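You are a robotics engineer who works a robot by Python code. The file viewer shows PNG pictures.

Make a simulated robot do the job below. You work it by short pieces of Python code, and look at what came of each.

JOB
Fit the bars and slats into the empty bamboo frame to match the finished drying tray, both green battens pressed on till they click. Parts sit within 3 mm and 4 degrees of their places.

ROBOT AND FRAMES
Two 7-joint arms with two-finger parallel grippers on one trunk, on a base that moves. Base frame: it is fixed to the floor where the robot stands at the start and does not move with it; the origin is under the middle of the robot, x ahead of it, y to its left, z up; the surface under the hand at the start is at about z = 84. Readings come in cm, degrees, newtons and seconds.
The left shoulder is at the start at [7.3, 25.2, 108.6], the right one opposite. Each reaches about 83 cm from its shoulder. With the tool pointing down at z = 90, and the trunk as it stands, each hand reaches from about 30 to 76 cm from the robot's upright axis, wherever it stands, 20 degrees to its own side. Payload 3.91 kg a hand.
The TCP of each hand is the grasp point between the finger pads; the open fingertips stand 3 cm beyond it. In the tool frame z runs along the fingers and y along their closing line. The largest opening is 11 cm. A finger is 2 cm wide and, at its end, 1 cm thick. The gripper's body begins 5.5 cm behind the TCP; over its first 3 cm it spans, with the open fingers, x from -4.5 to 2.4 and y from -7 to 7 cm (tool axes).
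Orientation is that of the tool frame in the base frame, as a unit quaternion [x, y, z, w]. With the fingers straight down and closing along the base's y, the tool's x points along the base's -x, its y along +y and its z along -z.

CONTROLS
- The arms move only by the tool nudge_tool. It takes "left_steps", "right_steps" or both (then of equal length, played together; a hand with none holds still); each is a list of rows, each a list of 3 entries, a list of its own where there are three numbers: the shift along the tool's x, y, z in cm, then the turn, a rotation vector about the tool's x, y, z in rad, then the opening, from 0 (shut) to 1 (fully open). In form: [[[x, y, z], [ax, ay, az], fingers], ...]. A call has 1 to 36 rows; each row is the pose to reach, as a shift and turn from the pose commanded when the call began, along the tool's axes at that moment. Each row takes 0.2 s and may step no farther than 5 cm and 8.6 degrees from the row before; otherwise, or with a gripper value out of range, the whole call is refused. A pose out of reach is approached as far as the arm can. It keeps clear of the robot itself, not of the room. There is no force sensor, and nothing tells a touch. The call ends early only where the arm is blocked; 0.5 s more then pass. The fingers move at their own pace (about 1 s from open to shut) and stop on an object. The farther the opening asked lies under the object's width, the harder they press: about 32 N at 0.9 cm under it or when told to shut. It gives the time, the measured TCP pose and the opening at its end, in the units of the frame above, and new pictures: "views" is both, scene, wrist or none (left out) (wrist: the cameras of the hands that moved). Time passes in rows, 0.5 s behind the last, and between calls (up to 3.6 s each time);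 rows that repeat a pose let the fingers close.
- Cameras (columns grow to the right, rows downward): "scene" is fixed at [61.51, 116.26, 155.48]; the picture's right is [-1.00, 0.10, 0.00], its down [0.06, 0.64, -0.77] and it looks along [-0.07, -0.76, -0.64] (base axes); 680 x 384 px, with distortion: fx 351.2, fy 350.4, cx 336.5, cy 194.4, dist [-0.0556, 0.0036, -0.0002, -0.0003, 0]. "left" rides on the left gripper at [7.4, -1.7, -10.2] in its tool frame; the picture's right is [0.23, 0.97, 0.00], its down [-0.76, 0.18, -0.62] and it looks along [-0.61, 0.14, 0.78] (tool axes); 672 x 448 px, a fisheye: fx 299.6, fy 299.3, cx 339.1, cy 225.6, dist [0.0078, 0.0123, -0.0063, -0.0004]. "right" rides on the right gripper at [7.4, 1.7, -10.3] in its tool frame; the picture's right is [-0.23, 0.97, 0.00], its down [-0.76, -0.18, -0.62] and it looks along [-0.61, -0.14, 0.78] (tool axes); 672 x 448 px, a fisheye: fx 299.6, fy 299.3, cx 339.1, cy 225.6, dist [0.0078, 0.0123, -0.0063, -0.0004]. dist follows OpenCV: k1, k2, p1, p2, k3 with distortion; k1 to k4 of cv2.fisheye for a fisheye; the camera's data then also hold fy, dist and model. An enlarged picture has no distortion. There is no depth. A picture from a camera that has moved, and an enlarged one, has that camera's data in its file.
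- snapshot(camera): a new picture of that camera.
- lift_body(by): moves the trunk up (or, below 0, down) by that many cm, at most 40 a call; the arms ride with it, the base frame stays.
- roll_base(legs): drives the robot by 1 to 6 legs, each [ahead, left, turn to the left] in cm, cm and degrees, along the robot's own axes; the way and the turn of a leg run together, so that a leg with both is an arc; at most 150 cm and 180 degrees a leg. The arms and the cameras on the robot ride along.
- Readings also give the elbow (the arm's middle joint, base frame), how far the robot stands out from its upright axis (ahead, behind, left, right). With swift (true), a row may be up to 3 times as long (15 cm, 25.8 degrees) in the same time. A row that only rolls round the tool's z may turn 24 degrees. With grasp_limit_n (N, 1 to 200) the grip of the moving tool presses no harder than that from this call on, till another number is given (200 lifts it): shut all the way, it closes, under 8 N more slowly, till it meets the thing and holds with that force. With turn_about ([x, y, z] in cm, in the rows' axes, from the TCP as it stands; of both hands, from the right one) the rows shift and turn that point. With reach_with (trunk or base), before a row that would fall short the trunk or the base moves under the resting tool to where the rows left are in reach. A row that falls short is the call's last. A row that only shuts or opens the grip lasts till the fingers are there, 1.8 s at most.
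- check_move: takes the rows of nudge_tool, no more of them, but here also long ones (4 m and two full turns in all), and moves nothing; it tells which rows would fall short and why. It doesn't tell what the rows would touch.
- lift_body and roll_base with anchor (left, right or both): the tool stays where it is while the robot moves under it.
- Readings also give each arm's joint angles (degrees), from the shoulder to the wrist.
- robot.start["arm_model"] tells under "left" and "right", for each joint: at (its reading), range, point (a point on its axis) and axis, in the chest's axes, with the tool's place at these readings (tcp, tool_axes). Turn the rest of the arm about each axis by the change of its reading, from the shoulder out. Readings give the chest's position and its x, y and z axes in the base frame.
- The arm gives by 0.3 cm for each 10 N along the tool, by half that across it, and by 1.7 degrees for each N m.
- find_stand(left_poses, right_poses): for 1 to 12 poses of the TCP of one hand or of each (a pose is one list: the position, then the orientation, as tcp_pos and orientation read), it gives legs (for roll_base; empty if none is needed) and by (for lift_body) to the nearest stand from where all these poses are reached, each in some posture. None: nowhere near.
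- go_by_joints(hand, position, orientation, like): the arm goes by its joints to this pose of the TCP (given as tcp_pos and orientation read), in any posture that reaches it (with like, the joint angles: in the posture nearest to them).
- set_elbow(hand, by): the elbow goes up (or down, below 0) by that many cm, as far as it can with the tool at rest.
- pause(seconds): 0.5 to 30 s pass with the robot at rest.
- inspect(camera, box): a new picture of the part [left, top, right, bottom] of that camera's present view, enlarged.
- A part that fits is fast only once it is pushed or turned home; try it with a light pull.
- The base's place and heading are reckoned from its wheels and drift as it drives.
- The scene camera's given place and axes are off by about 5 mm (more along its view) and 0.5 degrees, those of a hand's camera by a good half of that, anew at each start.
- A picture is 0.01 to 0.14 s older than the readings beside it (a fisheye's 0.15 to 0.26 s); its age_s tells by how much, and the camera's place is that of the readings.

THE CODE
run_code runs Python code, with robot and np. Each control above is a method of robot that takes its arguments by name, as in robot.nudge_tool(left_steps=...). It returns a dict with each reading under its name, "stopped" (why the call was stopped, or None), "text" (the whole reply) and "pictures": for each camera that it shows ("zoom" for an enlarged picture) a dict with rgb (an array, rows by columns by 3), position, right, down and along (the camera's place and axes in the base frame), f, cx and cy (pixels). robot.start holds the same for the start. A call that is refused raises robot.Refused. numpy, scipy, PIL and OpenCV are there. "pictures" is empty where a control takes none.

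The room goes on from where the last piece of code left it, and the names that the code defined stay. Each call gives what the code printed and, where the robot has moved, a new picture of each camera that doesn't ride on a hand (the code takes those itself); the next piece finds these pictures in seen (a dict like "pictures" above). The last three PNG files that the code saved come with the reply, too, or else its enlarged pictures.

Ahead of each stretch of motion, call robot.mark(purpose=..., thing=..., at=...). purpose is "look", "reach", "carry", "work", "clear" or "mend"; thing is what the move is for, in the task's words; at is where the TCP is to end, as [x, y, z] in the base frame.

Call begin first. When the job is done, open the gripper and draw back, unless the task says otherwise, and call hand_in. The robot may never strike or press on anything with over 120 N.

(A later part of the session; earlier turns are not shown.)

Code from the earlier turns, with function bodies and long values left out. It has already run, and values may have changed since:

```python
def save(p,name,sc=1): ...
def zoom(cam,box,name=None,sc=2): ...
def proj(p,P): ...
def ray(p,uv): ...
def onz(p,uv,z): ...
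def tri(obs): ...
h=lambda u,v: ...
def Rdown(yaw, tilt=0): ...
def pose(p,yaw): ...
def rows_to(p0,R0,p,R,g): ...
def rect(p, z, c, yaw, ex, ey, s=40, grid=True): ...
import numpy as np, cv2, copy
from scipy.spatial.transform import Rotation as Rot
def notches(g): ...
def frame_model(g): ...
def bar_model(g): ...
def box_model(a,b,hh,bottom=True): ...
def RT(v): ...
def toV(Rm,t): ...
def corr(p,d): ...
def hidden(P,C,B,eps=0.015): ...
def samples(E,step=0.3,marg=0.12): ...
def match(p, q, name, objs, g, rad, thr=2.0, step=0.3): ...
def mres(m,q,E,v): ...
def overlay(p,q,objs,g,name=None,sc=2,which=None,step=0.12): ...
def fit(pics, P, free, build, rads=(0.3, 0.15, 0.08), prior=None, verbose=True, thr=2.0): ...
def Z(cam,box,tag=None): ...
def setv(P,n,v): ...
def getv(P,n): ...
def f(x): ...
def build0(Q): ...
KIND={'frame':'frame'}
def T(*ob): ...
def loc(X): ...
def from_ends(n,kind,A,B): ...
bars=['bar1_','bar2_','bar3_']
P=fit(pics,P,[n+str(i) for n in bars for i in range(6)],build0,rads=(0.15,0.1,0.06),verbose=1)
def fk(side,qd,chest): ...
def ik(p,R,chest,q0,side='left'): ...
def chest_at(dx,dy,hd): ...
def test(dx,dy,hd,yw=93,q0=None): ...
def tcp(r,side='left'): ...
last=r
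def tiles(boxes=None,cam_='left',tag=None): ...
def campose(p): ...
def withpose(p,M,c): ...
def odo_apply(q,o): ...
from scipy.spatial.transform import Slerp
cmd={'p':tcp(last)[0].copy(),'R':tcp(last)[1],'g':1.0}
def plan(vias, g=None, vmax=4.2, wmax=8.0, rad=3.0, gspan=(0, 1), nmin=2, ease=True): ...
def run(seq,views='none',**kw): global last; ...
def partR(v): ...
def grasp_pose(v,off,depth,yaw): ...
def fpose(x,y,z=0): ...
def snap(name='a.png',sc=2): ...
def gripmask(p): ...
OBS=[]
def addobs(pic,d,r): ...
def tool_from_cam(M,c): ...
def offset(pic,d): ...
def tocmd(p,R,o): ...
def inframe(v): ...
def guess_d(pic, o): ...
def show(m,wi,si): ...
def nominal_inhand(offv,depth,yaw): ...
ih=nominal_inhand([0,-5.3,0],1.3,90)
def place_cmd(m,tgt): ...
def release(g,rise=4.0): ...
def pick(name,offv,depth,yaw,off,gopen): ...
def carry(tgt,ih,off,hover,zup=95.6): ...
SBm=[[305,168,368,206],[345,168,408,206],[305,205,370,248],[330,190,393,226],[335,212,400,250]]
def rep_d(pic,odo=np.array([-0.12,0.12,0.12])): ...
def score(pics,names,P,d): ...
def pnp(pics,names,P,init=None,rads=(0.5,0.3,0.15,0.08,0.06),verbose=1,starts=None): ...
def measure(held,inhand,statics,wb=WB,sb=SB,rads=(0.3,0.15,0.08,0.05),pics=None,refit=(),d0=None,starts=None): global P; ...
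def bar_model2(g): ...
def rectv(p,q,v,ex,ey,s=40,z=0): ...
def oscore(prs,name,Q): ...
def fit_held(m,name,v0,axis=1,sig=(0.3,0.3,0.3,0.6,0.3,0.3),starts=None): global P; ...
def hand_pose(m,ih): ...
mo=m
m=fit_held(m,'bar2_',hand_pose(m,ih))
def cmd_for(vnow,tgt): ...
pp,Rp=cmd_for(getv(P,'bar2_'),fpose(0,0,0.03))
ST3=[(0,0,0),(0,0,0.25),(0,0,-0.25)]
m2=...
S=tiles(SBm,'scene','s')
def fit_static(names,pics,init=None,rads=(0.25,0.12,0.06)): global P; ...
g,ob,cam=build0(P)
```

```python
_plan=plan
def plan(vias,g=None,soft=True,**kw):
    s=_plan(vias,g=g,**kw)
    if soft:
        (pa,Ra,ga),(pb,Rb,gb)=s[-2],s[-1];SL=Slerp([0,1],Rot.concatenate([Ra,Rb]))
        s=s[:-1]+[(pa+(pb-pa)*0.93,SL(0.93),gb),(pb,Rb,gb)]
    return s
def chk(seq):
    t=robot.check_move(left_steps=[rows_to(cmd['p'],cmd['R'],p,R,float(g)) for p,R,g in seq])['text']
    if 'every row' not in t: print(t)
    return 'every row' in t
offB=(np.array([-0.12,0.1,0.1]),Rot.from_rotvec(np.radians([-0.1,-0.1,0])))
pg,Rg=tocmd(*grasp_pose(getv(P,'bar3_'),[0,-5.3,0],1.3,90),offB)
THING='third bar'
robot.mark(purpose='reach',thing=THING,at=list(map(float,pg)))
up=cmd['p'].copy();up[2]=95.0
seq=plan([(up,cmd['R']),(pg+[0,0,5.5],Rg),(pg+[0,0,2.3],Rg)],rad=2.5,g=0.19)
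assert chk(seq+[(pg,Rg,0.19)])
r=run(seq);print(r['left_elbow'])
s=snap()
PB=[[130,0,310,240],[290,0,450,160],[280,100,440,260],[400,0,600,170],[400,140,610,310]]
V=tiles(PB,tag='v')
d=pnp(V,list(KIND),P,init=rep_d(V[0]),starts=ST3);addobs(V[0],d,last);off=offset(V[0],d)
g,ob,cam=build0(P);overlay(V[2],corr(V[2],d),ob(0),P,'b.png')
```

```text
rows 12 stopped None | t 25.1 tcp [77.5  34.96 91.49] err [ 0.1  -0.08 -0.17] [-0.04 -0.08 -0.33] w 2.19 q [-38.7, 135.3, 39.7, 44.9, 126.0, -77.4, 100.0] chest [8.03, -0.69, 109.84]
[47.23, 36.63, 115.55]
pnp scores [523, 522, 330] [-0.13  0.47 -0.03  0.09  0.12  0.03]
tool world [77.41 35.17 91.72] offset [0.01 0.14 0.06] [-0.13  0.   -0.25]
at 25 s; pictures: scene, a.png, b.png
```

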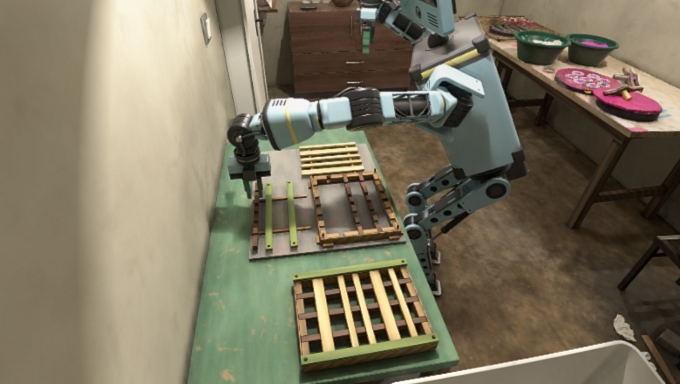

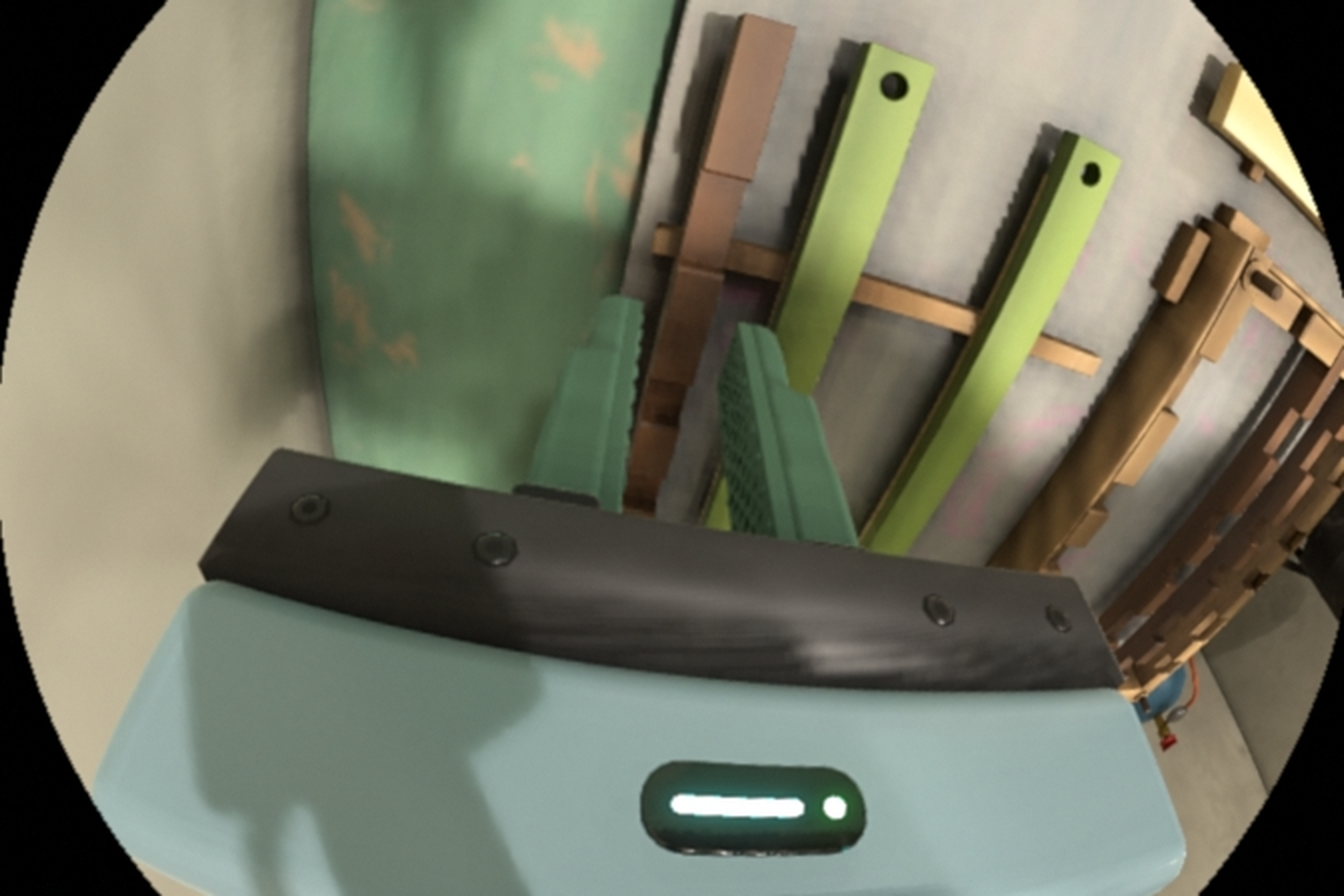

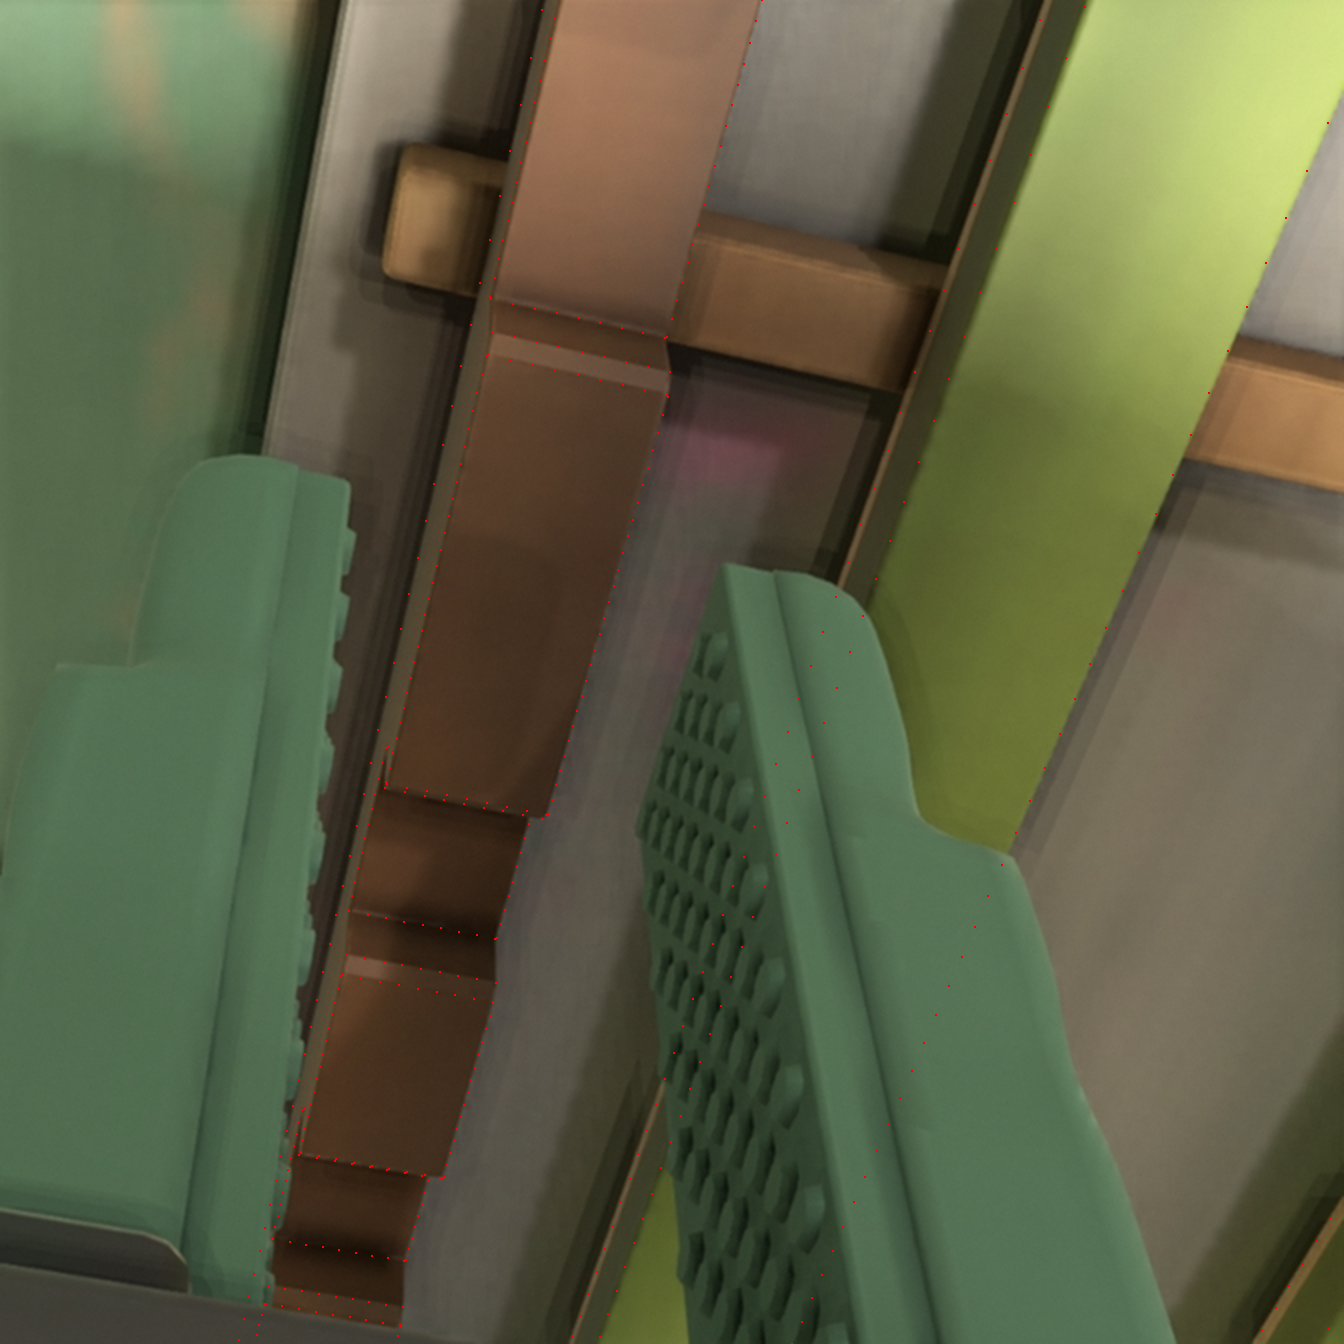

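```python
def pick(name,offv,depth,yaw,off,gopen=None):
    pg,Rg=tocmd(*grasp_pose(getv(P,name),offv,depth,yaw),off)
    seq=plan([(pg,Rg)],vmax=2.0,soft=False)
    return run(seq+[(pg,Rg,0.0),(pg,Rg,0.0)])
r=pick('bar3_',[0,-5.3,0],1.3,90,off)
assert 1.0<r['left_gripper_width']<1.3
offF=(np.array([-0.06,0.1,0.15]),Rot.from_rotvec(np.radians([0,-0.2,0])))
r=carry(fpose(5.2,0,0),ih,offF,2.3)
SBf=[[305,168,368,206],[345,168,408,206],[305,205,370,248],[315,190,378,226],[335,212,400,250]]
m=measure('bar3_',ih,['frame','bar1_','bar2_','bat1_','bat2_'],sb=SBf,refit=['bar2_'],starts=ST3)
m=fit_held(m,'bar3_',hand_pose(m,ih))
show(m,[3,4],[2])
```

```text
rows 6 stopped None | t 26.9 tcp [77.34 34.84 89.36] err [ 0.07 -0.16 -0.04] [ 0.01 -0.06  0.15] w 1.12 q [-40.6, 134.8, 39.6, 46.2, 125.9, -74.7, 101.1] chest [8.02, -0.69, 109.84]
rows 12 stopped None | t 29.6 tcp [54.79 33.91 91.67] err [ 0.08  0.05 -0.02] [-0.16 -0.2  -0.36] w 1.11 q [12.5, 92.7, 20.0, 116.0, 93.1, -90.5, 137.4] chest [8.03, -0.69, 109.71]
pnp scores [372, 372, 372] [ 0.05  0.47 -0.17 -0.01  0.03  0.04]
tool world [54.62 33.95 91.91] offset [-0.08  0.09  0.23] [-0.1  -0.18 -0.25]
d [ 0.05  0.47 -0.17 -0.01  0.04  0.05] frame [49.175 38.983 87.836  0.     0.     2.958]
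bar2_ [-0.05  0.1   0.01  0.02 -0.09 -0.02]
HELD in frame [ 5.21 -0.02  2.12 -0.37 -0.2  -0.53] | in hand [-5.29 -0.01  1.95] change [0.22 0.27 0.27]
   [119. 302.] [ 5.22  0.05  2.17 -0.26 -0.13 -0.55]
   [110. 302.] [ 5.21 -0.02  2.12 -0.37 -0.13 -0.53]
   [110. 302.] [ 5.21 -0.02  2.12 -0.37 -0.13 -0.53]
   [110. 302.] [ 5.21 -0.02  2.12 -0.37 -0.13 -0.53]
in hand [-5.36 -0.02  1.9 ]
at 30 s; pictures: scene, a.png, b.png, c.png
```

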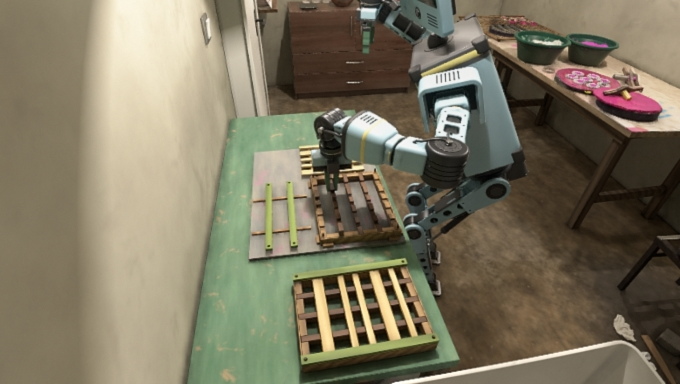

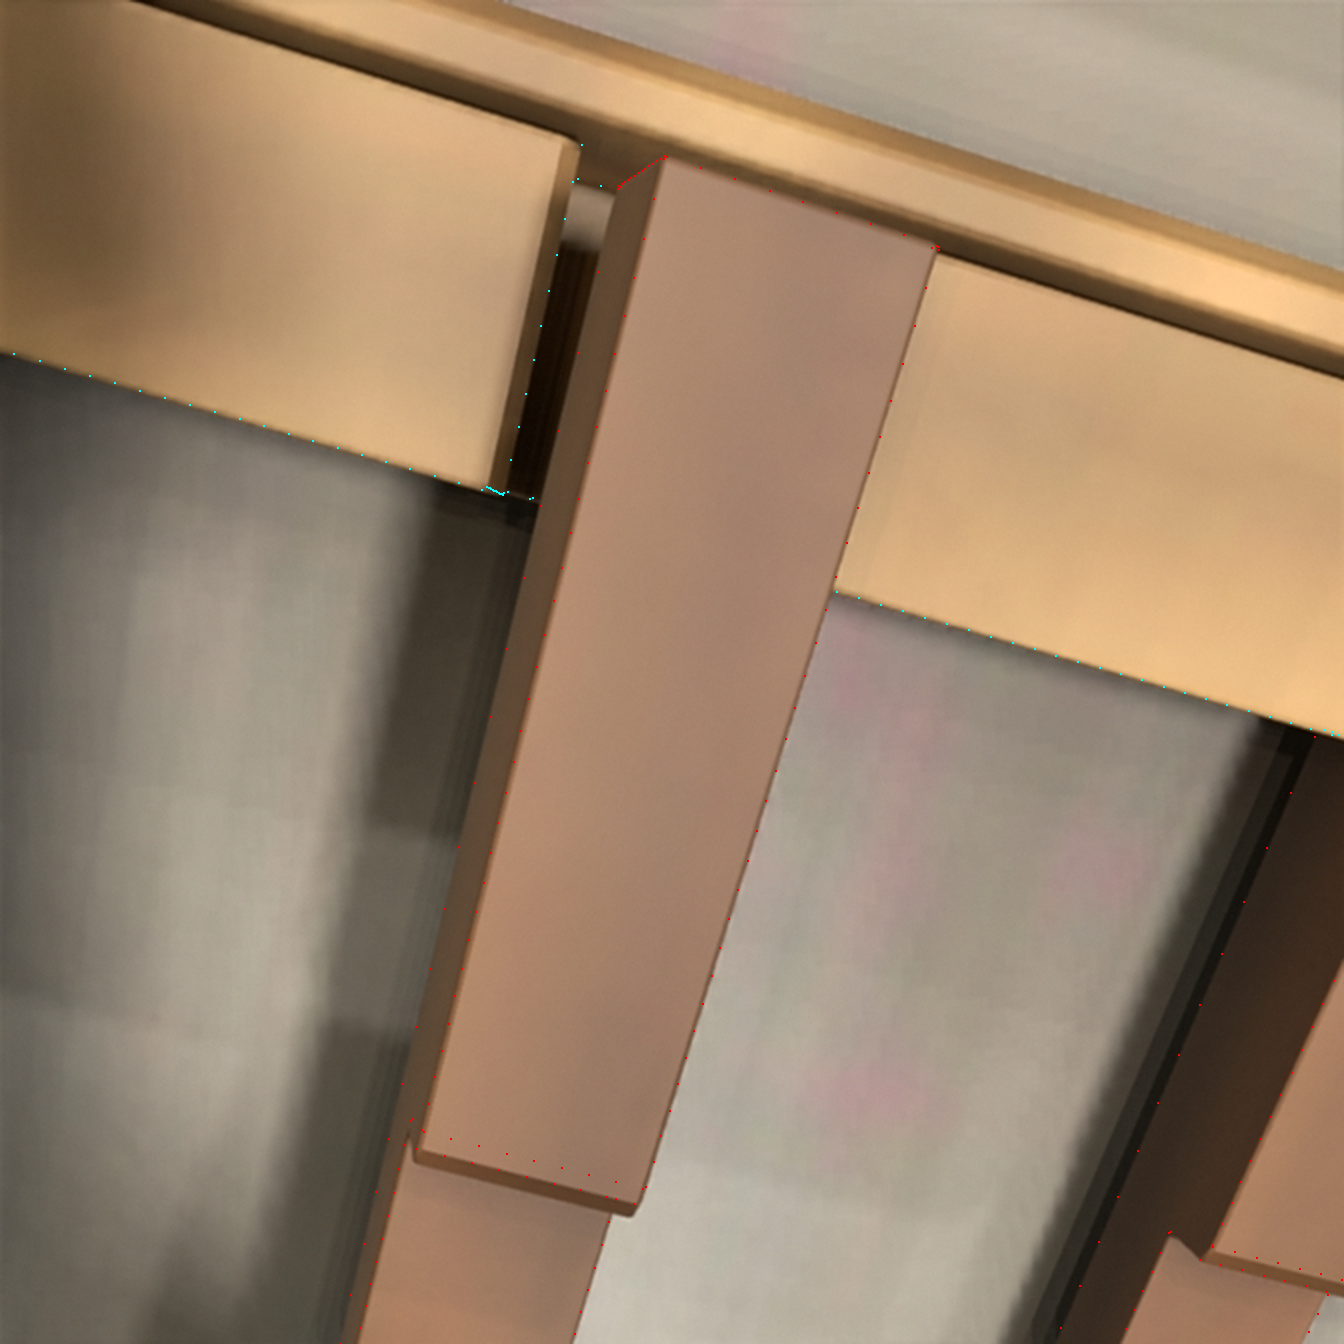

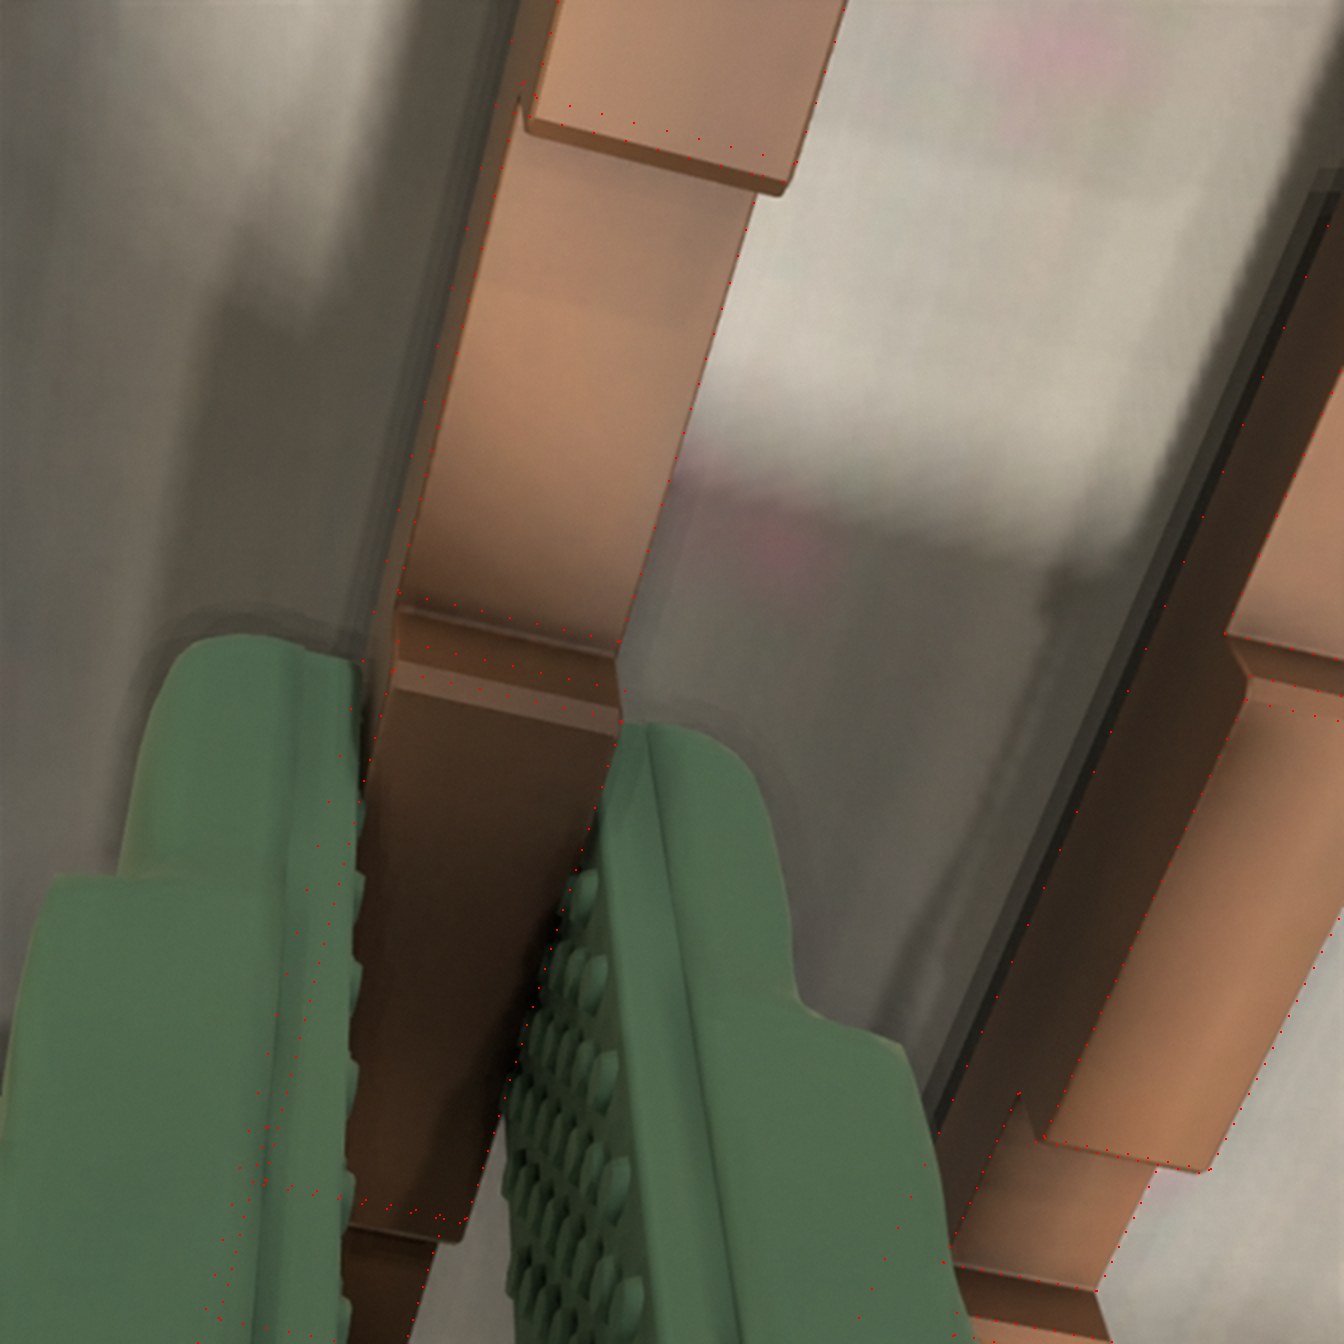

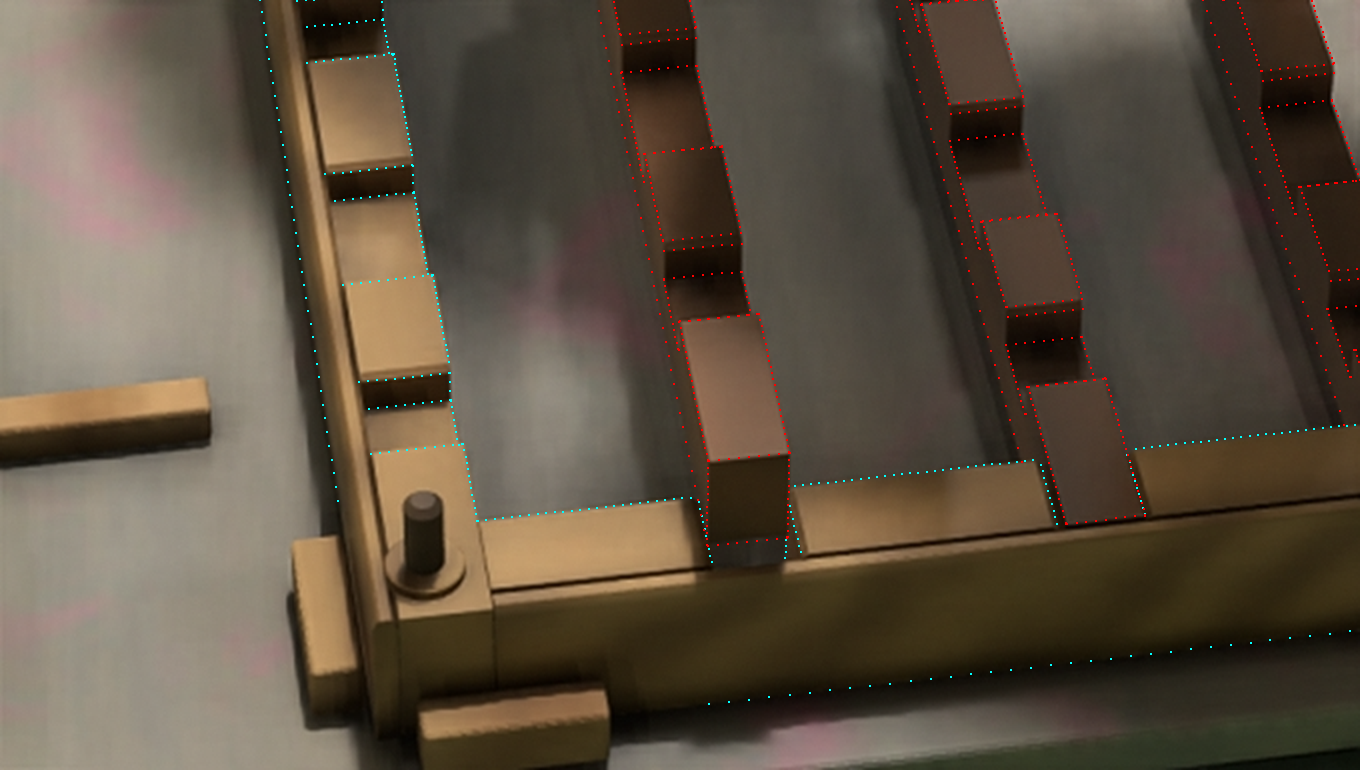

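```python
pp,Rp=cmd_for(getv(P,'bar3_'),fpose(5.2,0,0.05))
print(pp-cmd['p'],np.degrees((Rp*cmd['R'].inv()).as_rotvec()))
r=run([(pp+[0,0,z],Rp,0.) for z in (2.05,1.85,1.5,1.0,0.45,0.1,0.0)])
m2=measure('bar3_',m['inhand'],['frame','bar1_','bar2_','bat1_','bat2_'],sb=SBf,refit=['bar2_'],starts=ST3)
show(m2,[3],[2])
```

```text
[ 0.03829825 -0.06080269 -2.14617606] [0.25647401 0.13821283 0.54629053]
rows 7 stopped None | t 31.2 tcp [54.91 33.78 89.38] err [ 0.17 -0.02 -0.16] [ 0.23 -0.16 -0.02] w 1.11 q [10.1, 93.4, 18.1, 116.2, 91.4, -86.6, 138.6] chest [8.03, -0.7, 109.71]
pnp scores [283, 282, 212] [-0.05  0.65 -0.17  0.16 -0.02 -0.02]
tool world [54.66 33.96 89.71] offset [-0.08  0.16  0.17] [ 0.03 -0.39 -0.08]
d [-0.05  0.65 -0.17  0.17 -0.01 -0.  ] frame [49.179 38.984 87.836  0.     0.     2.964]
bar2_ [-0.05  0.1   0.01  0.02 -0.13 -0.03]
HELD in frame [ 5.19  0.08  0.11  0.3  -0.21  0.21] | in hand [-5.37 -0.02  1.8 ] change [-0.01 -0.18 -0.05]
at 31 s; pictures: scene, a.png, b.png
```

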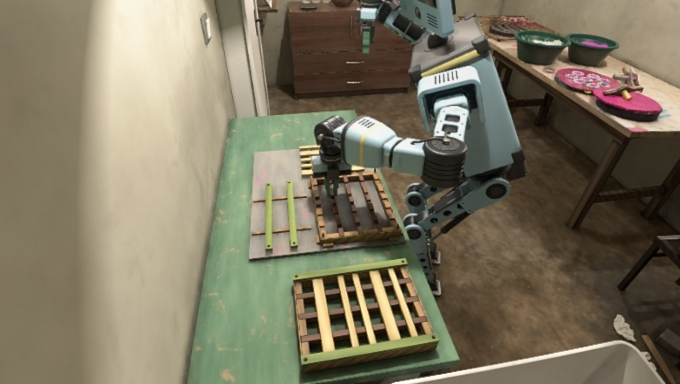

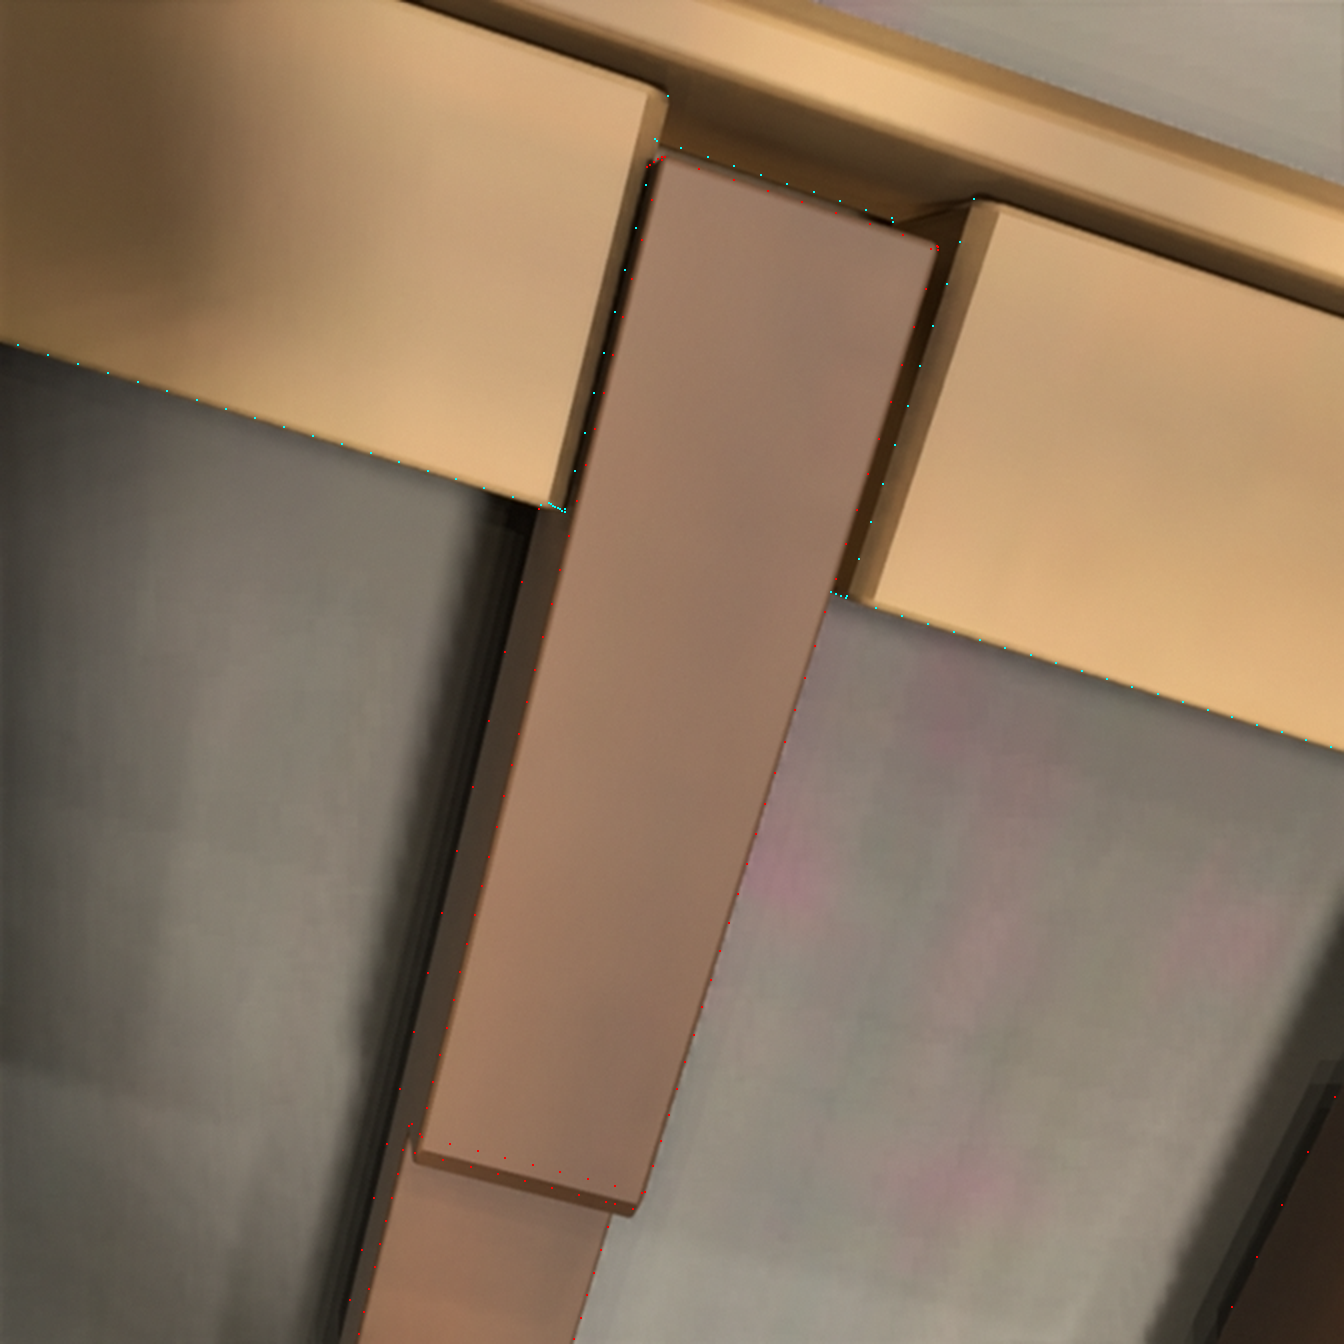

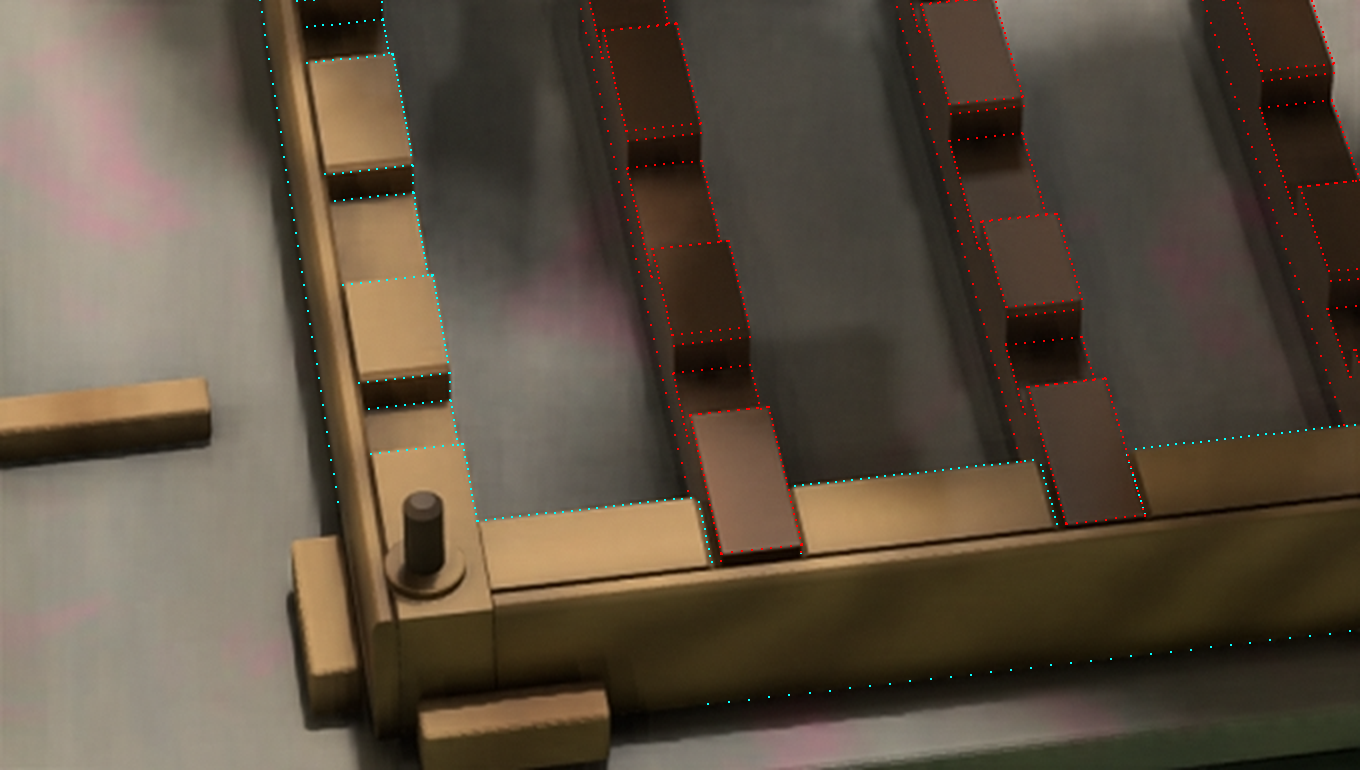

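```python
release(0.21)
offS=(np.array([-0.08,0.1,0.12]),Rot.from_rotvec(np.radians([0,-0.1,0])))
SOFF=[-2.6,0,0];SD=1.0
def reach(name,offv,depth,yaw,off,g,hover=2.2,zup=94.6):
    pg,Rg=tocmd(*grasp_pose(getv(P,name),offv,depth,yaw),off)
    robot.mark(purpose='reach',thing=THING,at=list(map(float,pg)))
    up=cmd['p'].copy();up[2]=zup;q=pg.copy();q[2]=zup
    seq=plan([(up,cmd['R']),(q,Rg),(pg+[0,0,hover],Rg)],rad=2.5,g=g,gspan=(0.25,0.7))
    assert chk(seq+[(pg,Rg,g)])
    r=run(seq);print('elbow',r['left_elbow']);return r
THING='first wide slat'
r=reach('sl4_',SOFF,SD,0,offS,0.30)
s=snap()
PB2=[[130,0,310,240],[310,0,440,120],[280,100,440,260],[400,0,600,170],[400,140,610,310]]
V=tiles(PB2,tag='v');S=tiles(SBf,'scene','s')
fit_static(['bar3_'],S,{'bar3_':fpose(5.2,0.08,0)})
d=pnp(V,list(KIND),P,init=rep_d(V[0]),starts=ST3);addobs(V[0],d,last);off=offset(V[0],d)
g,ob,cam=build0(P);overlay(V[1],corr(V[1],d),ob(0),P,'b.png');overlay(V[3],corr(V[3],d),ob(0),P,'c.png')
```

```text
rows 1 stopped None | t 31.8 tcp [54.91 33.78 89.38] err [ 0.17 -0.02 -0.16] [ 0.15 -0.25 -0.02] w 2.3 q [10.1, 93.4, 18.1, 116.2, 91.4, -86.6, 138.6] chest [8.03, -0.7, 109.71]
rows 17 stopped None | t 35.5 tcp [50.58 20.88 90.84] err [-0.01 -0.04 -0.04] [ 0.23 -0.32  0.08] w 3.3 q [-6.5, 116.2, 30.2, 128.5, 100.5, -69.8, 72.2] chest [8.02, -0.7, 109.73]
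elbow [37.56, 46.91, 119.69]
bar3_ [ 5.19  0.07 -0.   -0.01 -0.02  0.23]
pnp scores [891, 890, 330] [-0.03  0.36  0.02  0.08 -0.04  0.16]
tool world [50.54 21.09 90.93] offset [-0.05  0.17  0.04] [ 0.15 -0.19 -0.03]
at 36 s; pictures: scene, a.png, b.png, c.png
```

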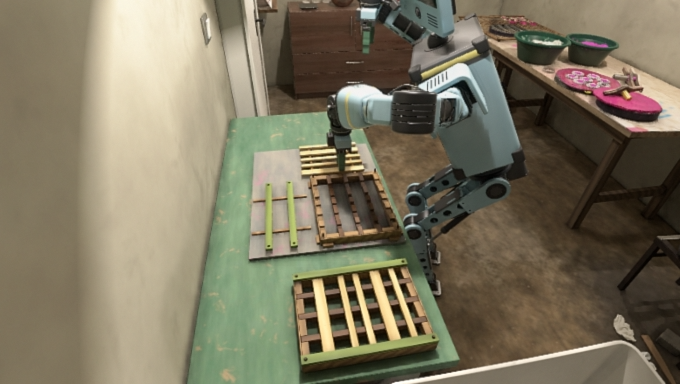

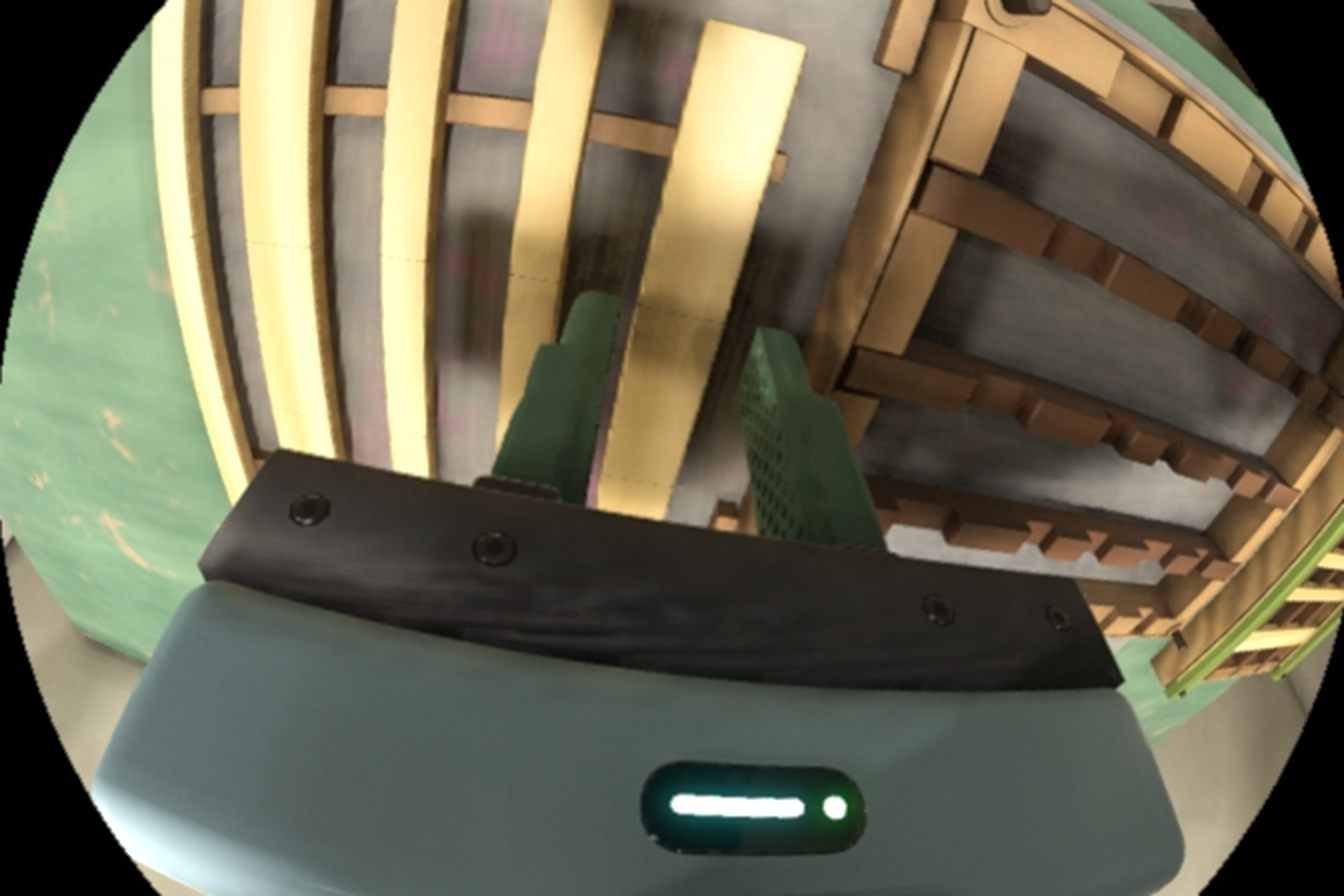

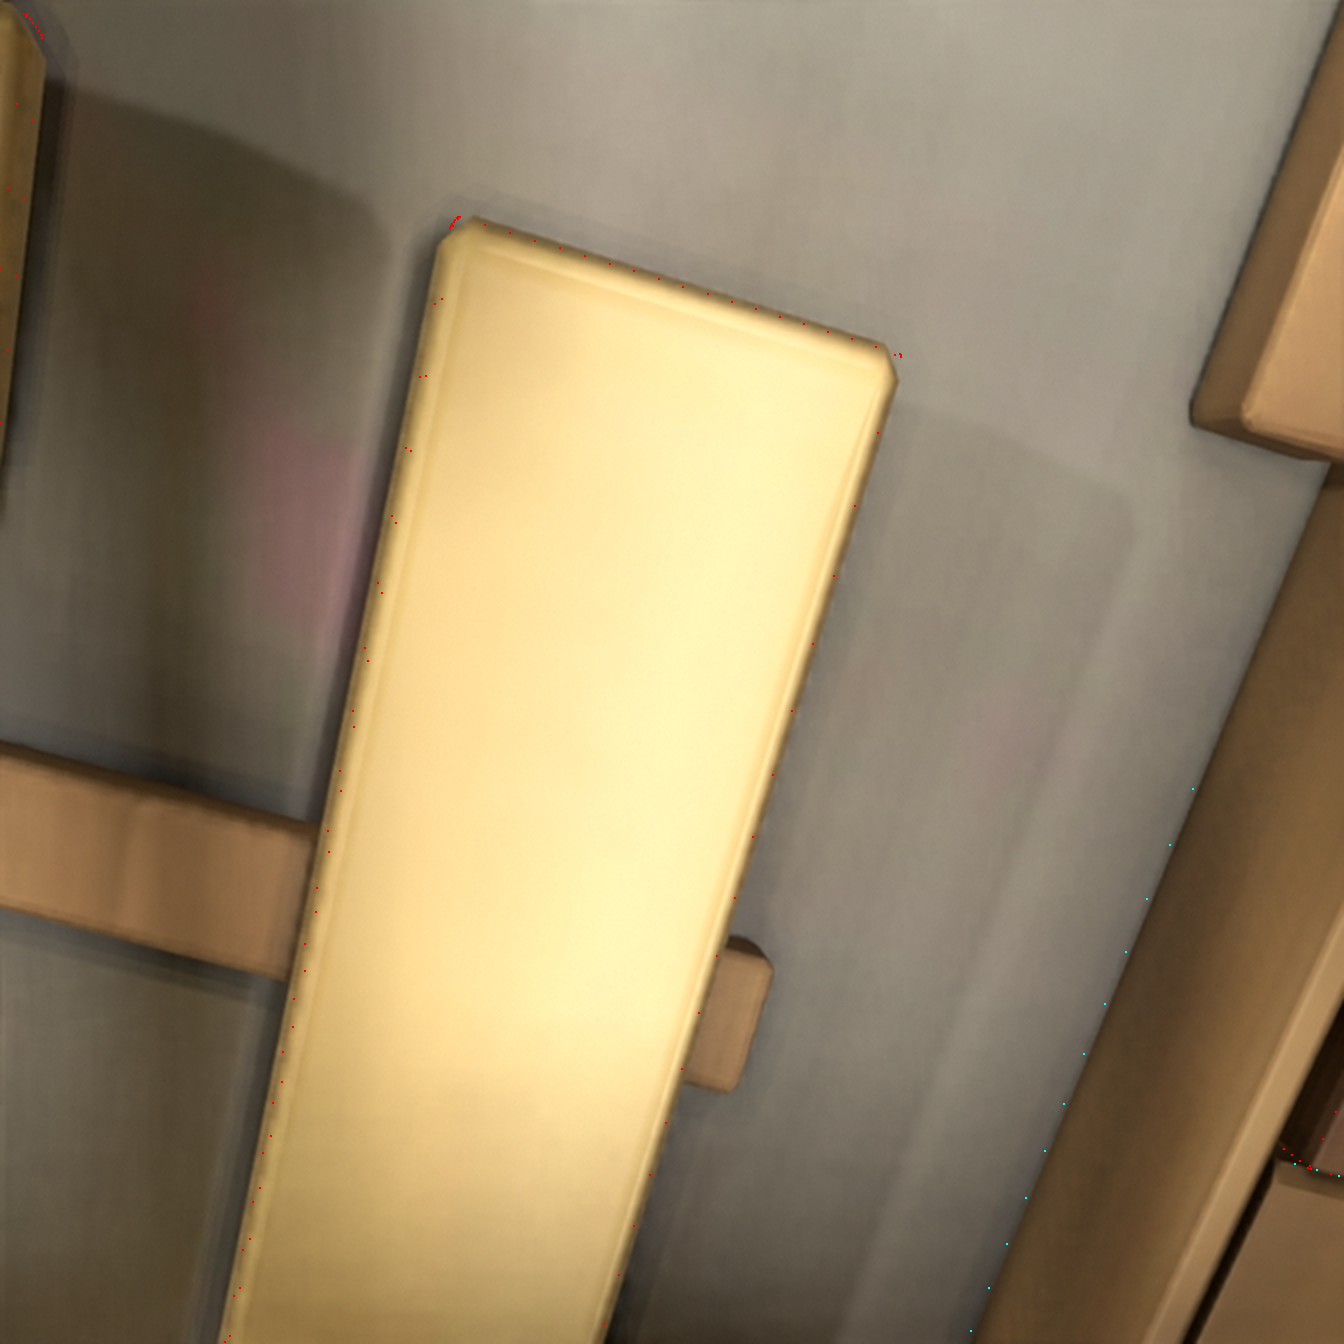

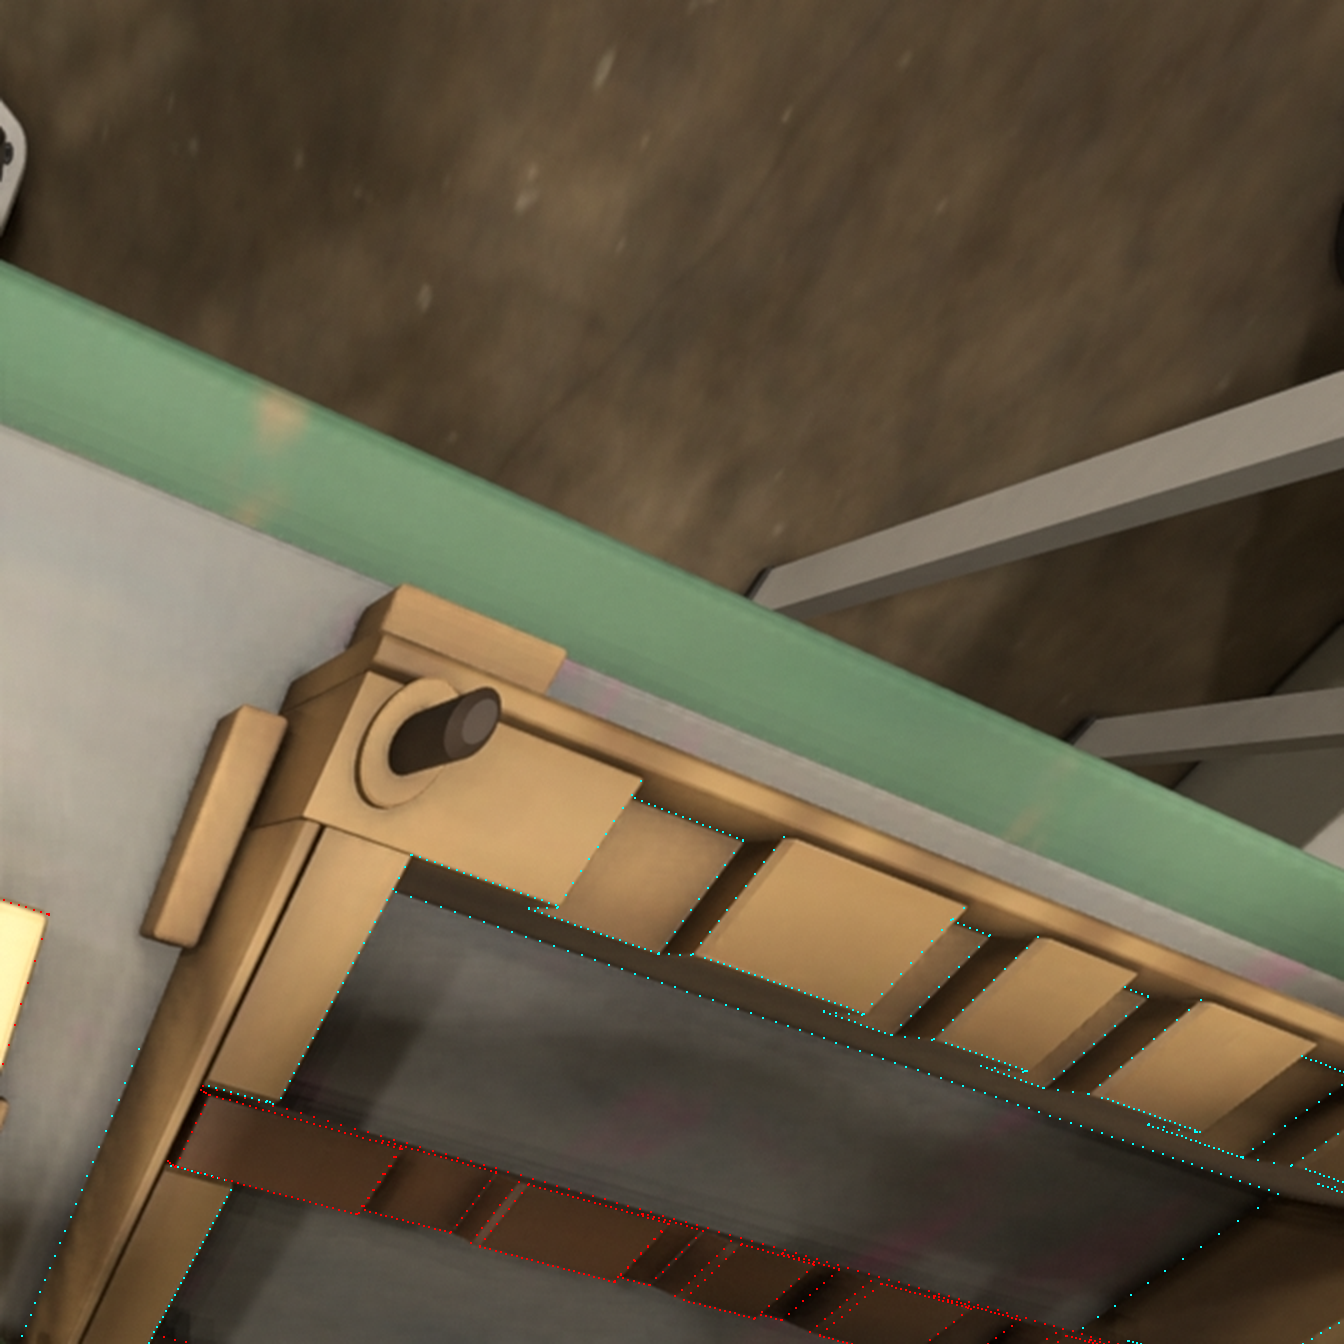

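```python
r=pick('sl4_',SOFF,SD,0,off)
assert 2.1<r['left_gripper_width']<2.5
ihs=nominal_inhand(SOFF,SD,0);print(ihs[0])
r=carry(fpose(0,-8.26,0.1),ihs,off,1.3,zup=94.6)
s=snap('c.png')
WS=[[130,0,290,150],[150,110,300,240],[310,0,450,120],[290,90,430,230],[410,10,560,150],[400,130,560,280]]
SS=[[305,165,368,201],[345,165,408,201],[305,190,368,226],[345,190,408,226],[308,212,372,248],[345,212,409,248]]
m=measure('sl4_',ihs,['frame']+bars,wb=WS,sb=SS,refit=bars,starts=ST3)
m=fit_held(m,'sl4_',hand_pose(m,ihs),axis=0)
show(m,[2],[0])
```

```text
rows 6 stopped None | t 37.4 tcp [50.68 20.7  88.59] err [ 0.12 -0.15 -0.17] [-0.31 -0.31  0.05] w 2.29 q [-10.5, 116.3, 30.3, 128.4, 97.5, -67.0, 73.3] chest [8.0, -0.7, 109.82]
[-2.6 -0.   2. ]
rows 9 stopped None | t 39.6 tcp [46.97 30.42 91.09] err [-0.09 -0.01 -0.1 ] [-0.31 -0.31 -0.01] w 2.29 q [13.1, 78.2, 26.7, 133.7, 88.0, -103.8, 59.7] chest [8.0, -0.71, 109.82]
pnp scores [515, 514, 514] [-0.09  0.53 -0.01 -0.05  0.04  0.01]
tool world [47.1  30.49 91.21] offset [0.04 0.06 0.02] [-0.21 -0.31 -0.08]
d [-0.1   0.53 -0.01 -0.07  0.06 -0.02] frame [49.182 38.98  87.836  0.     0.     2.99 ]
bar1_ [-5.15  0.07 -0.    0.02 -0.26  0.04]
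bar2_ [-0.05  0.1   0.01  0.01 -0.13 -0.02]
bar3_ [ 5.19  0.09  0.02  0.   -0.03  0.24]
HELD in frame [-0.   -8.44  1.32 -0.3   0.11 -0.13] | in hand [-2.51 -0.05  2.06] change [-0.07  0.22  0.06]
   [30. 78.] [-0.   -8.43  1.32 -0.32  0.11 -0.13]
   [30. 78.] [-0.   -8.43  1.32 -0.33  0.11 -0.12]
   [24. 84.] [ 0.03 -8.44  1.32 -0.32  0.12 -0.13]
   [24. 84.] [ 0.03 -8.44  1.32 -0.31  0.12 -0.14]
in hand [-2.51 -0.05  2.06]
at 40 s; pictures: scene, c.png, a.png, b.png
```

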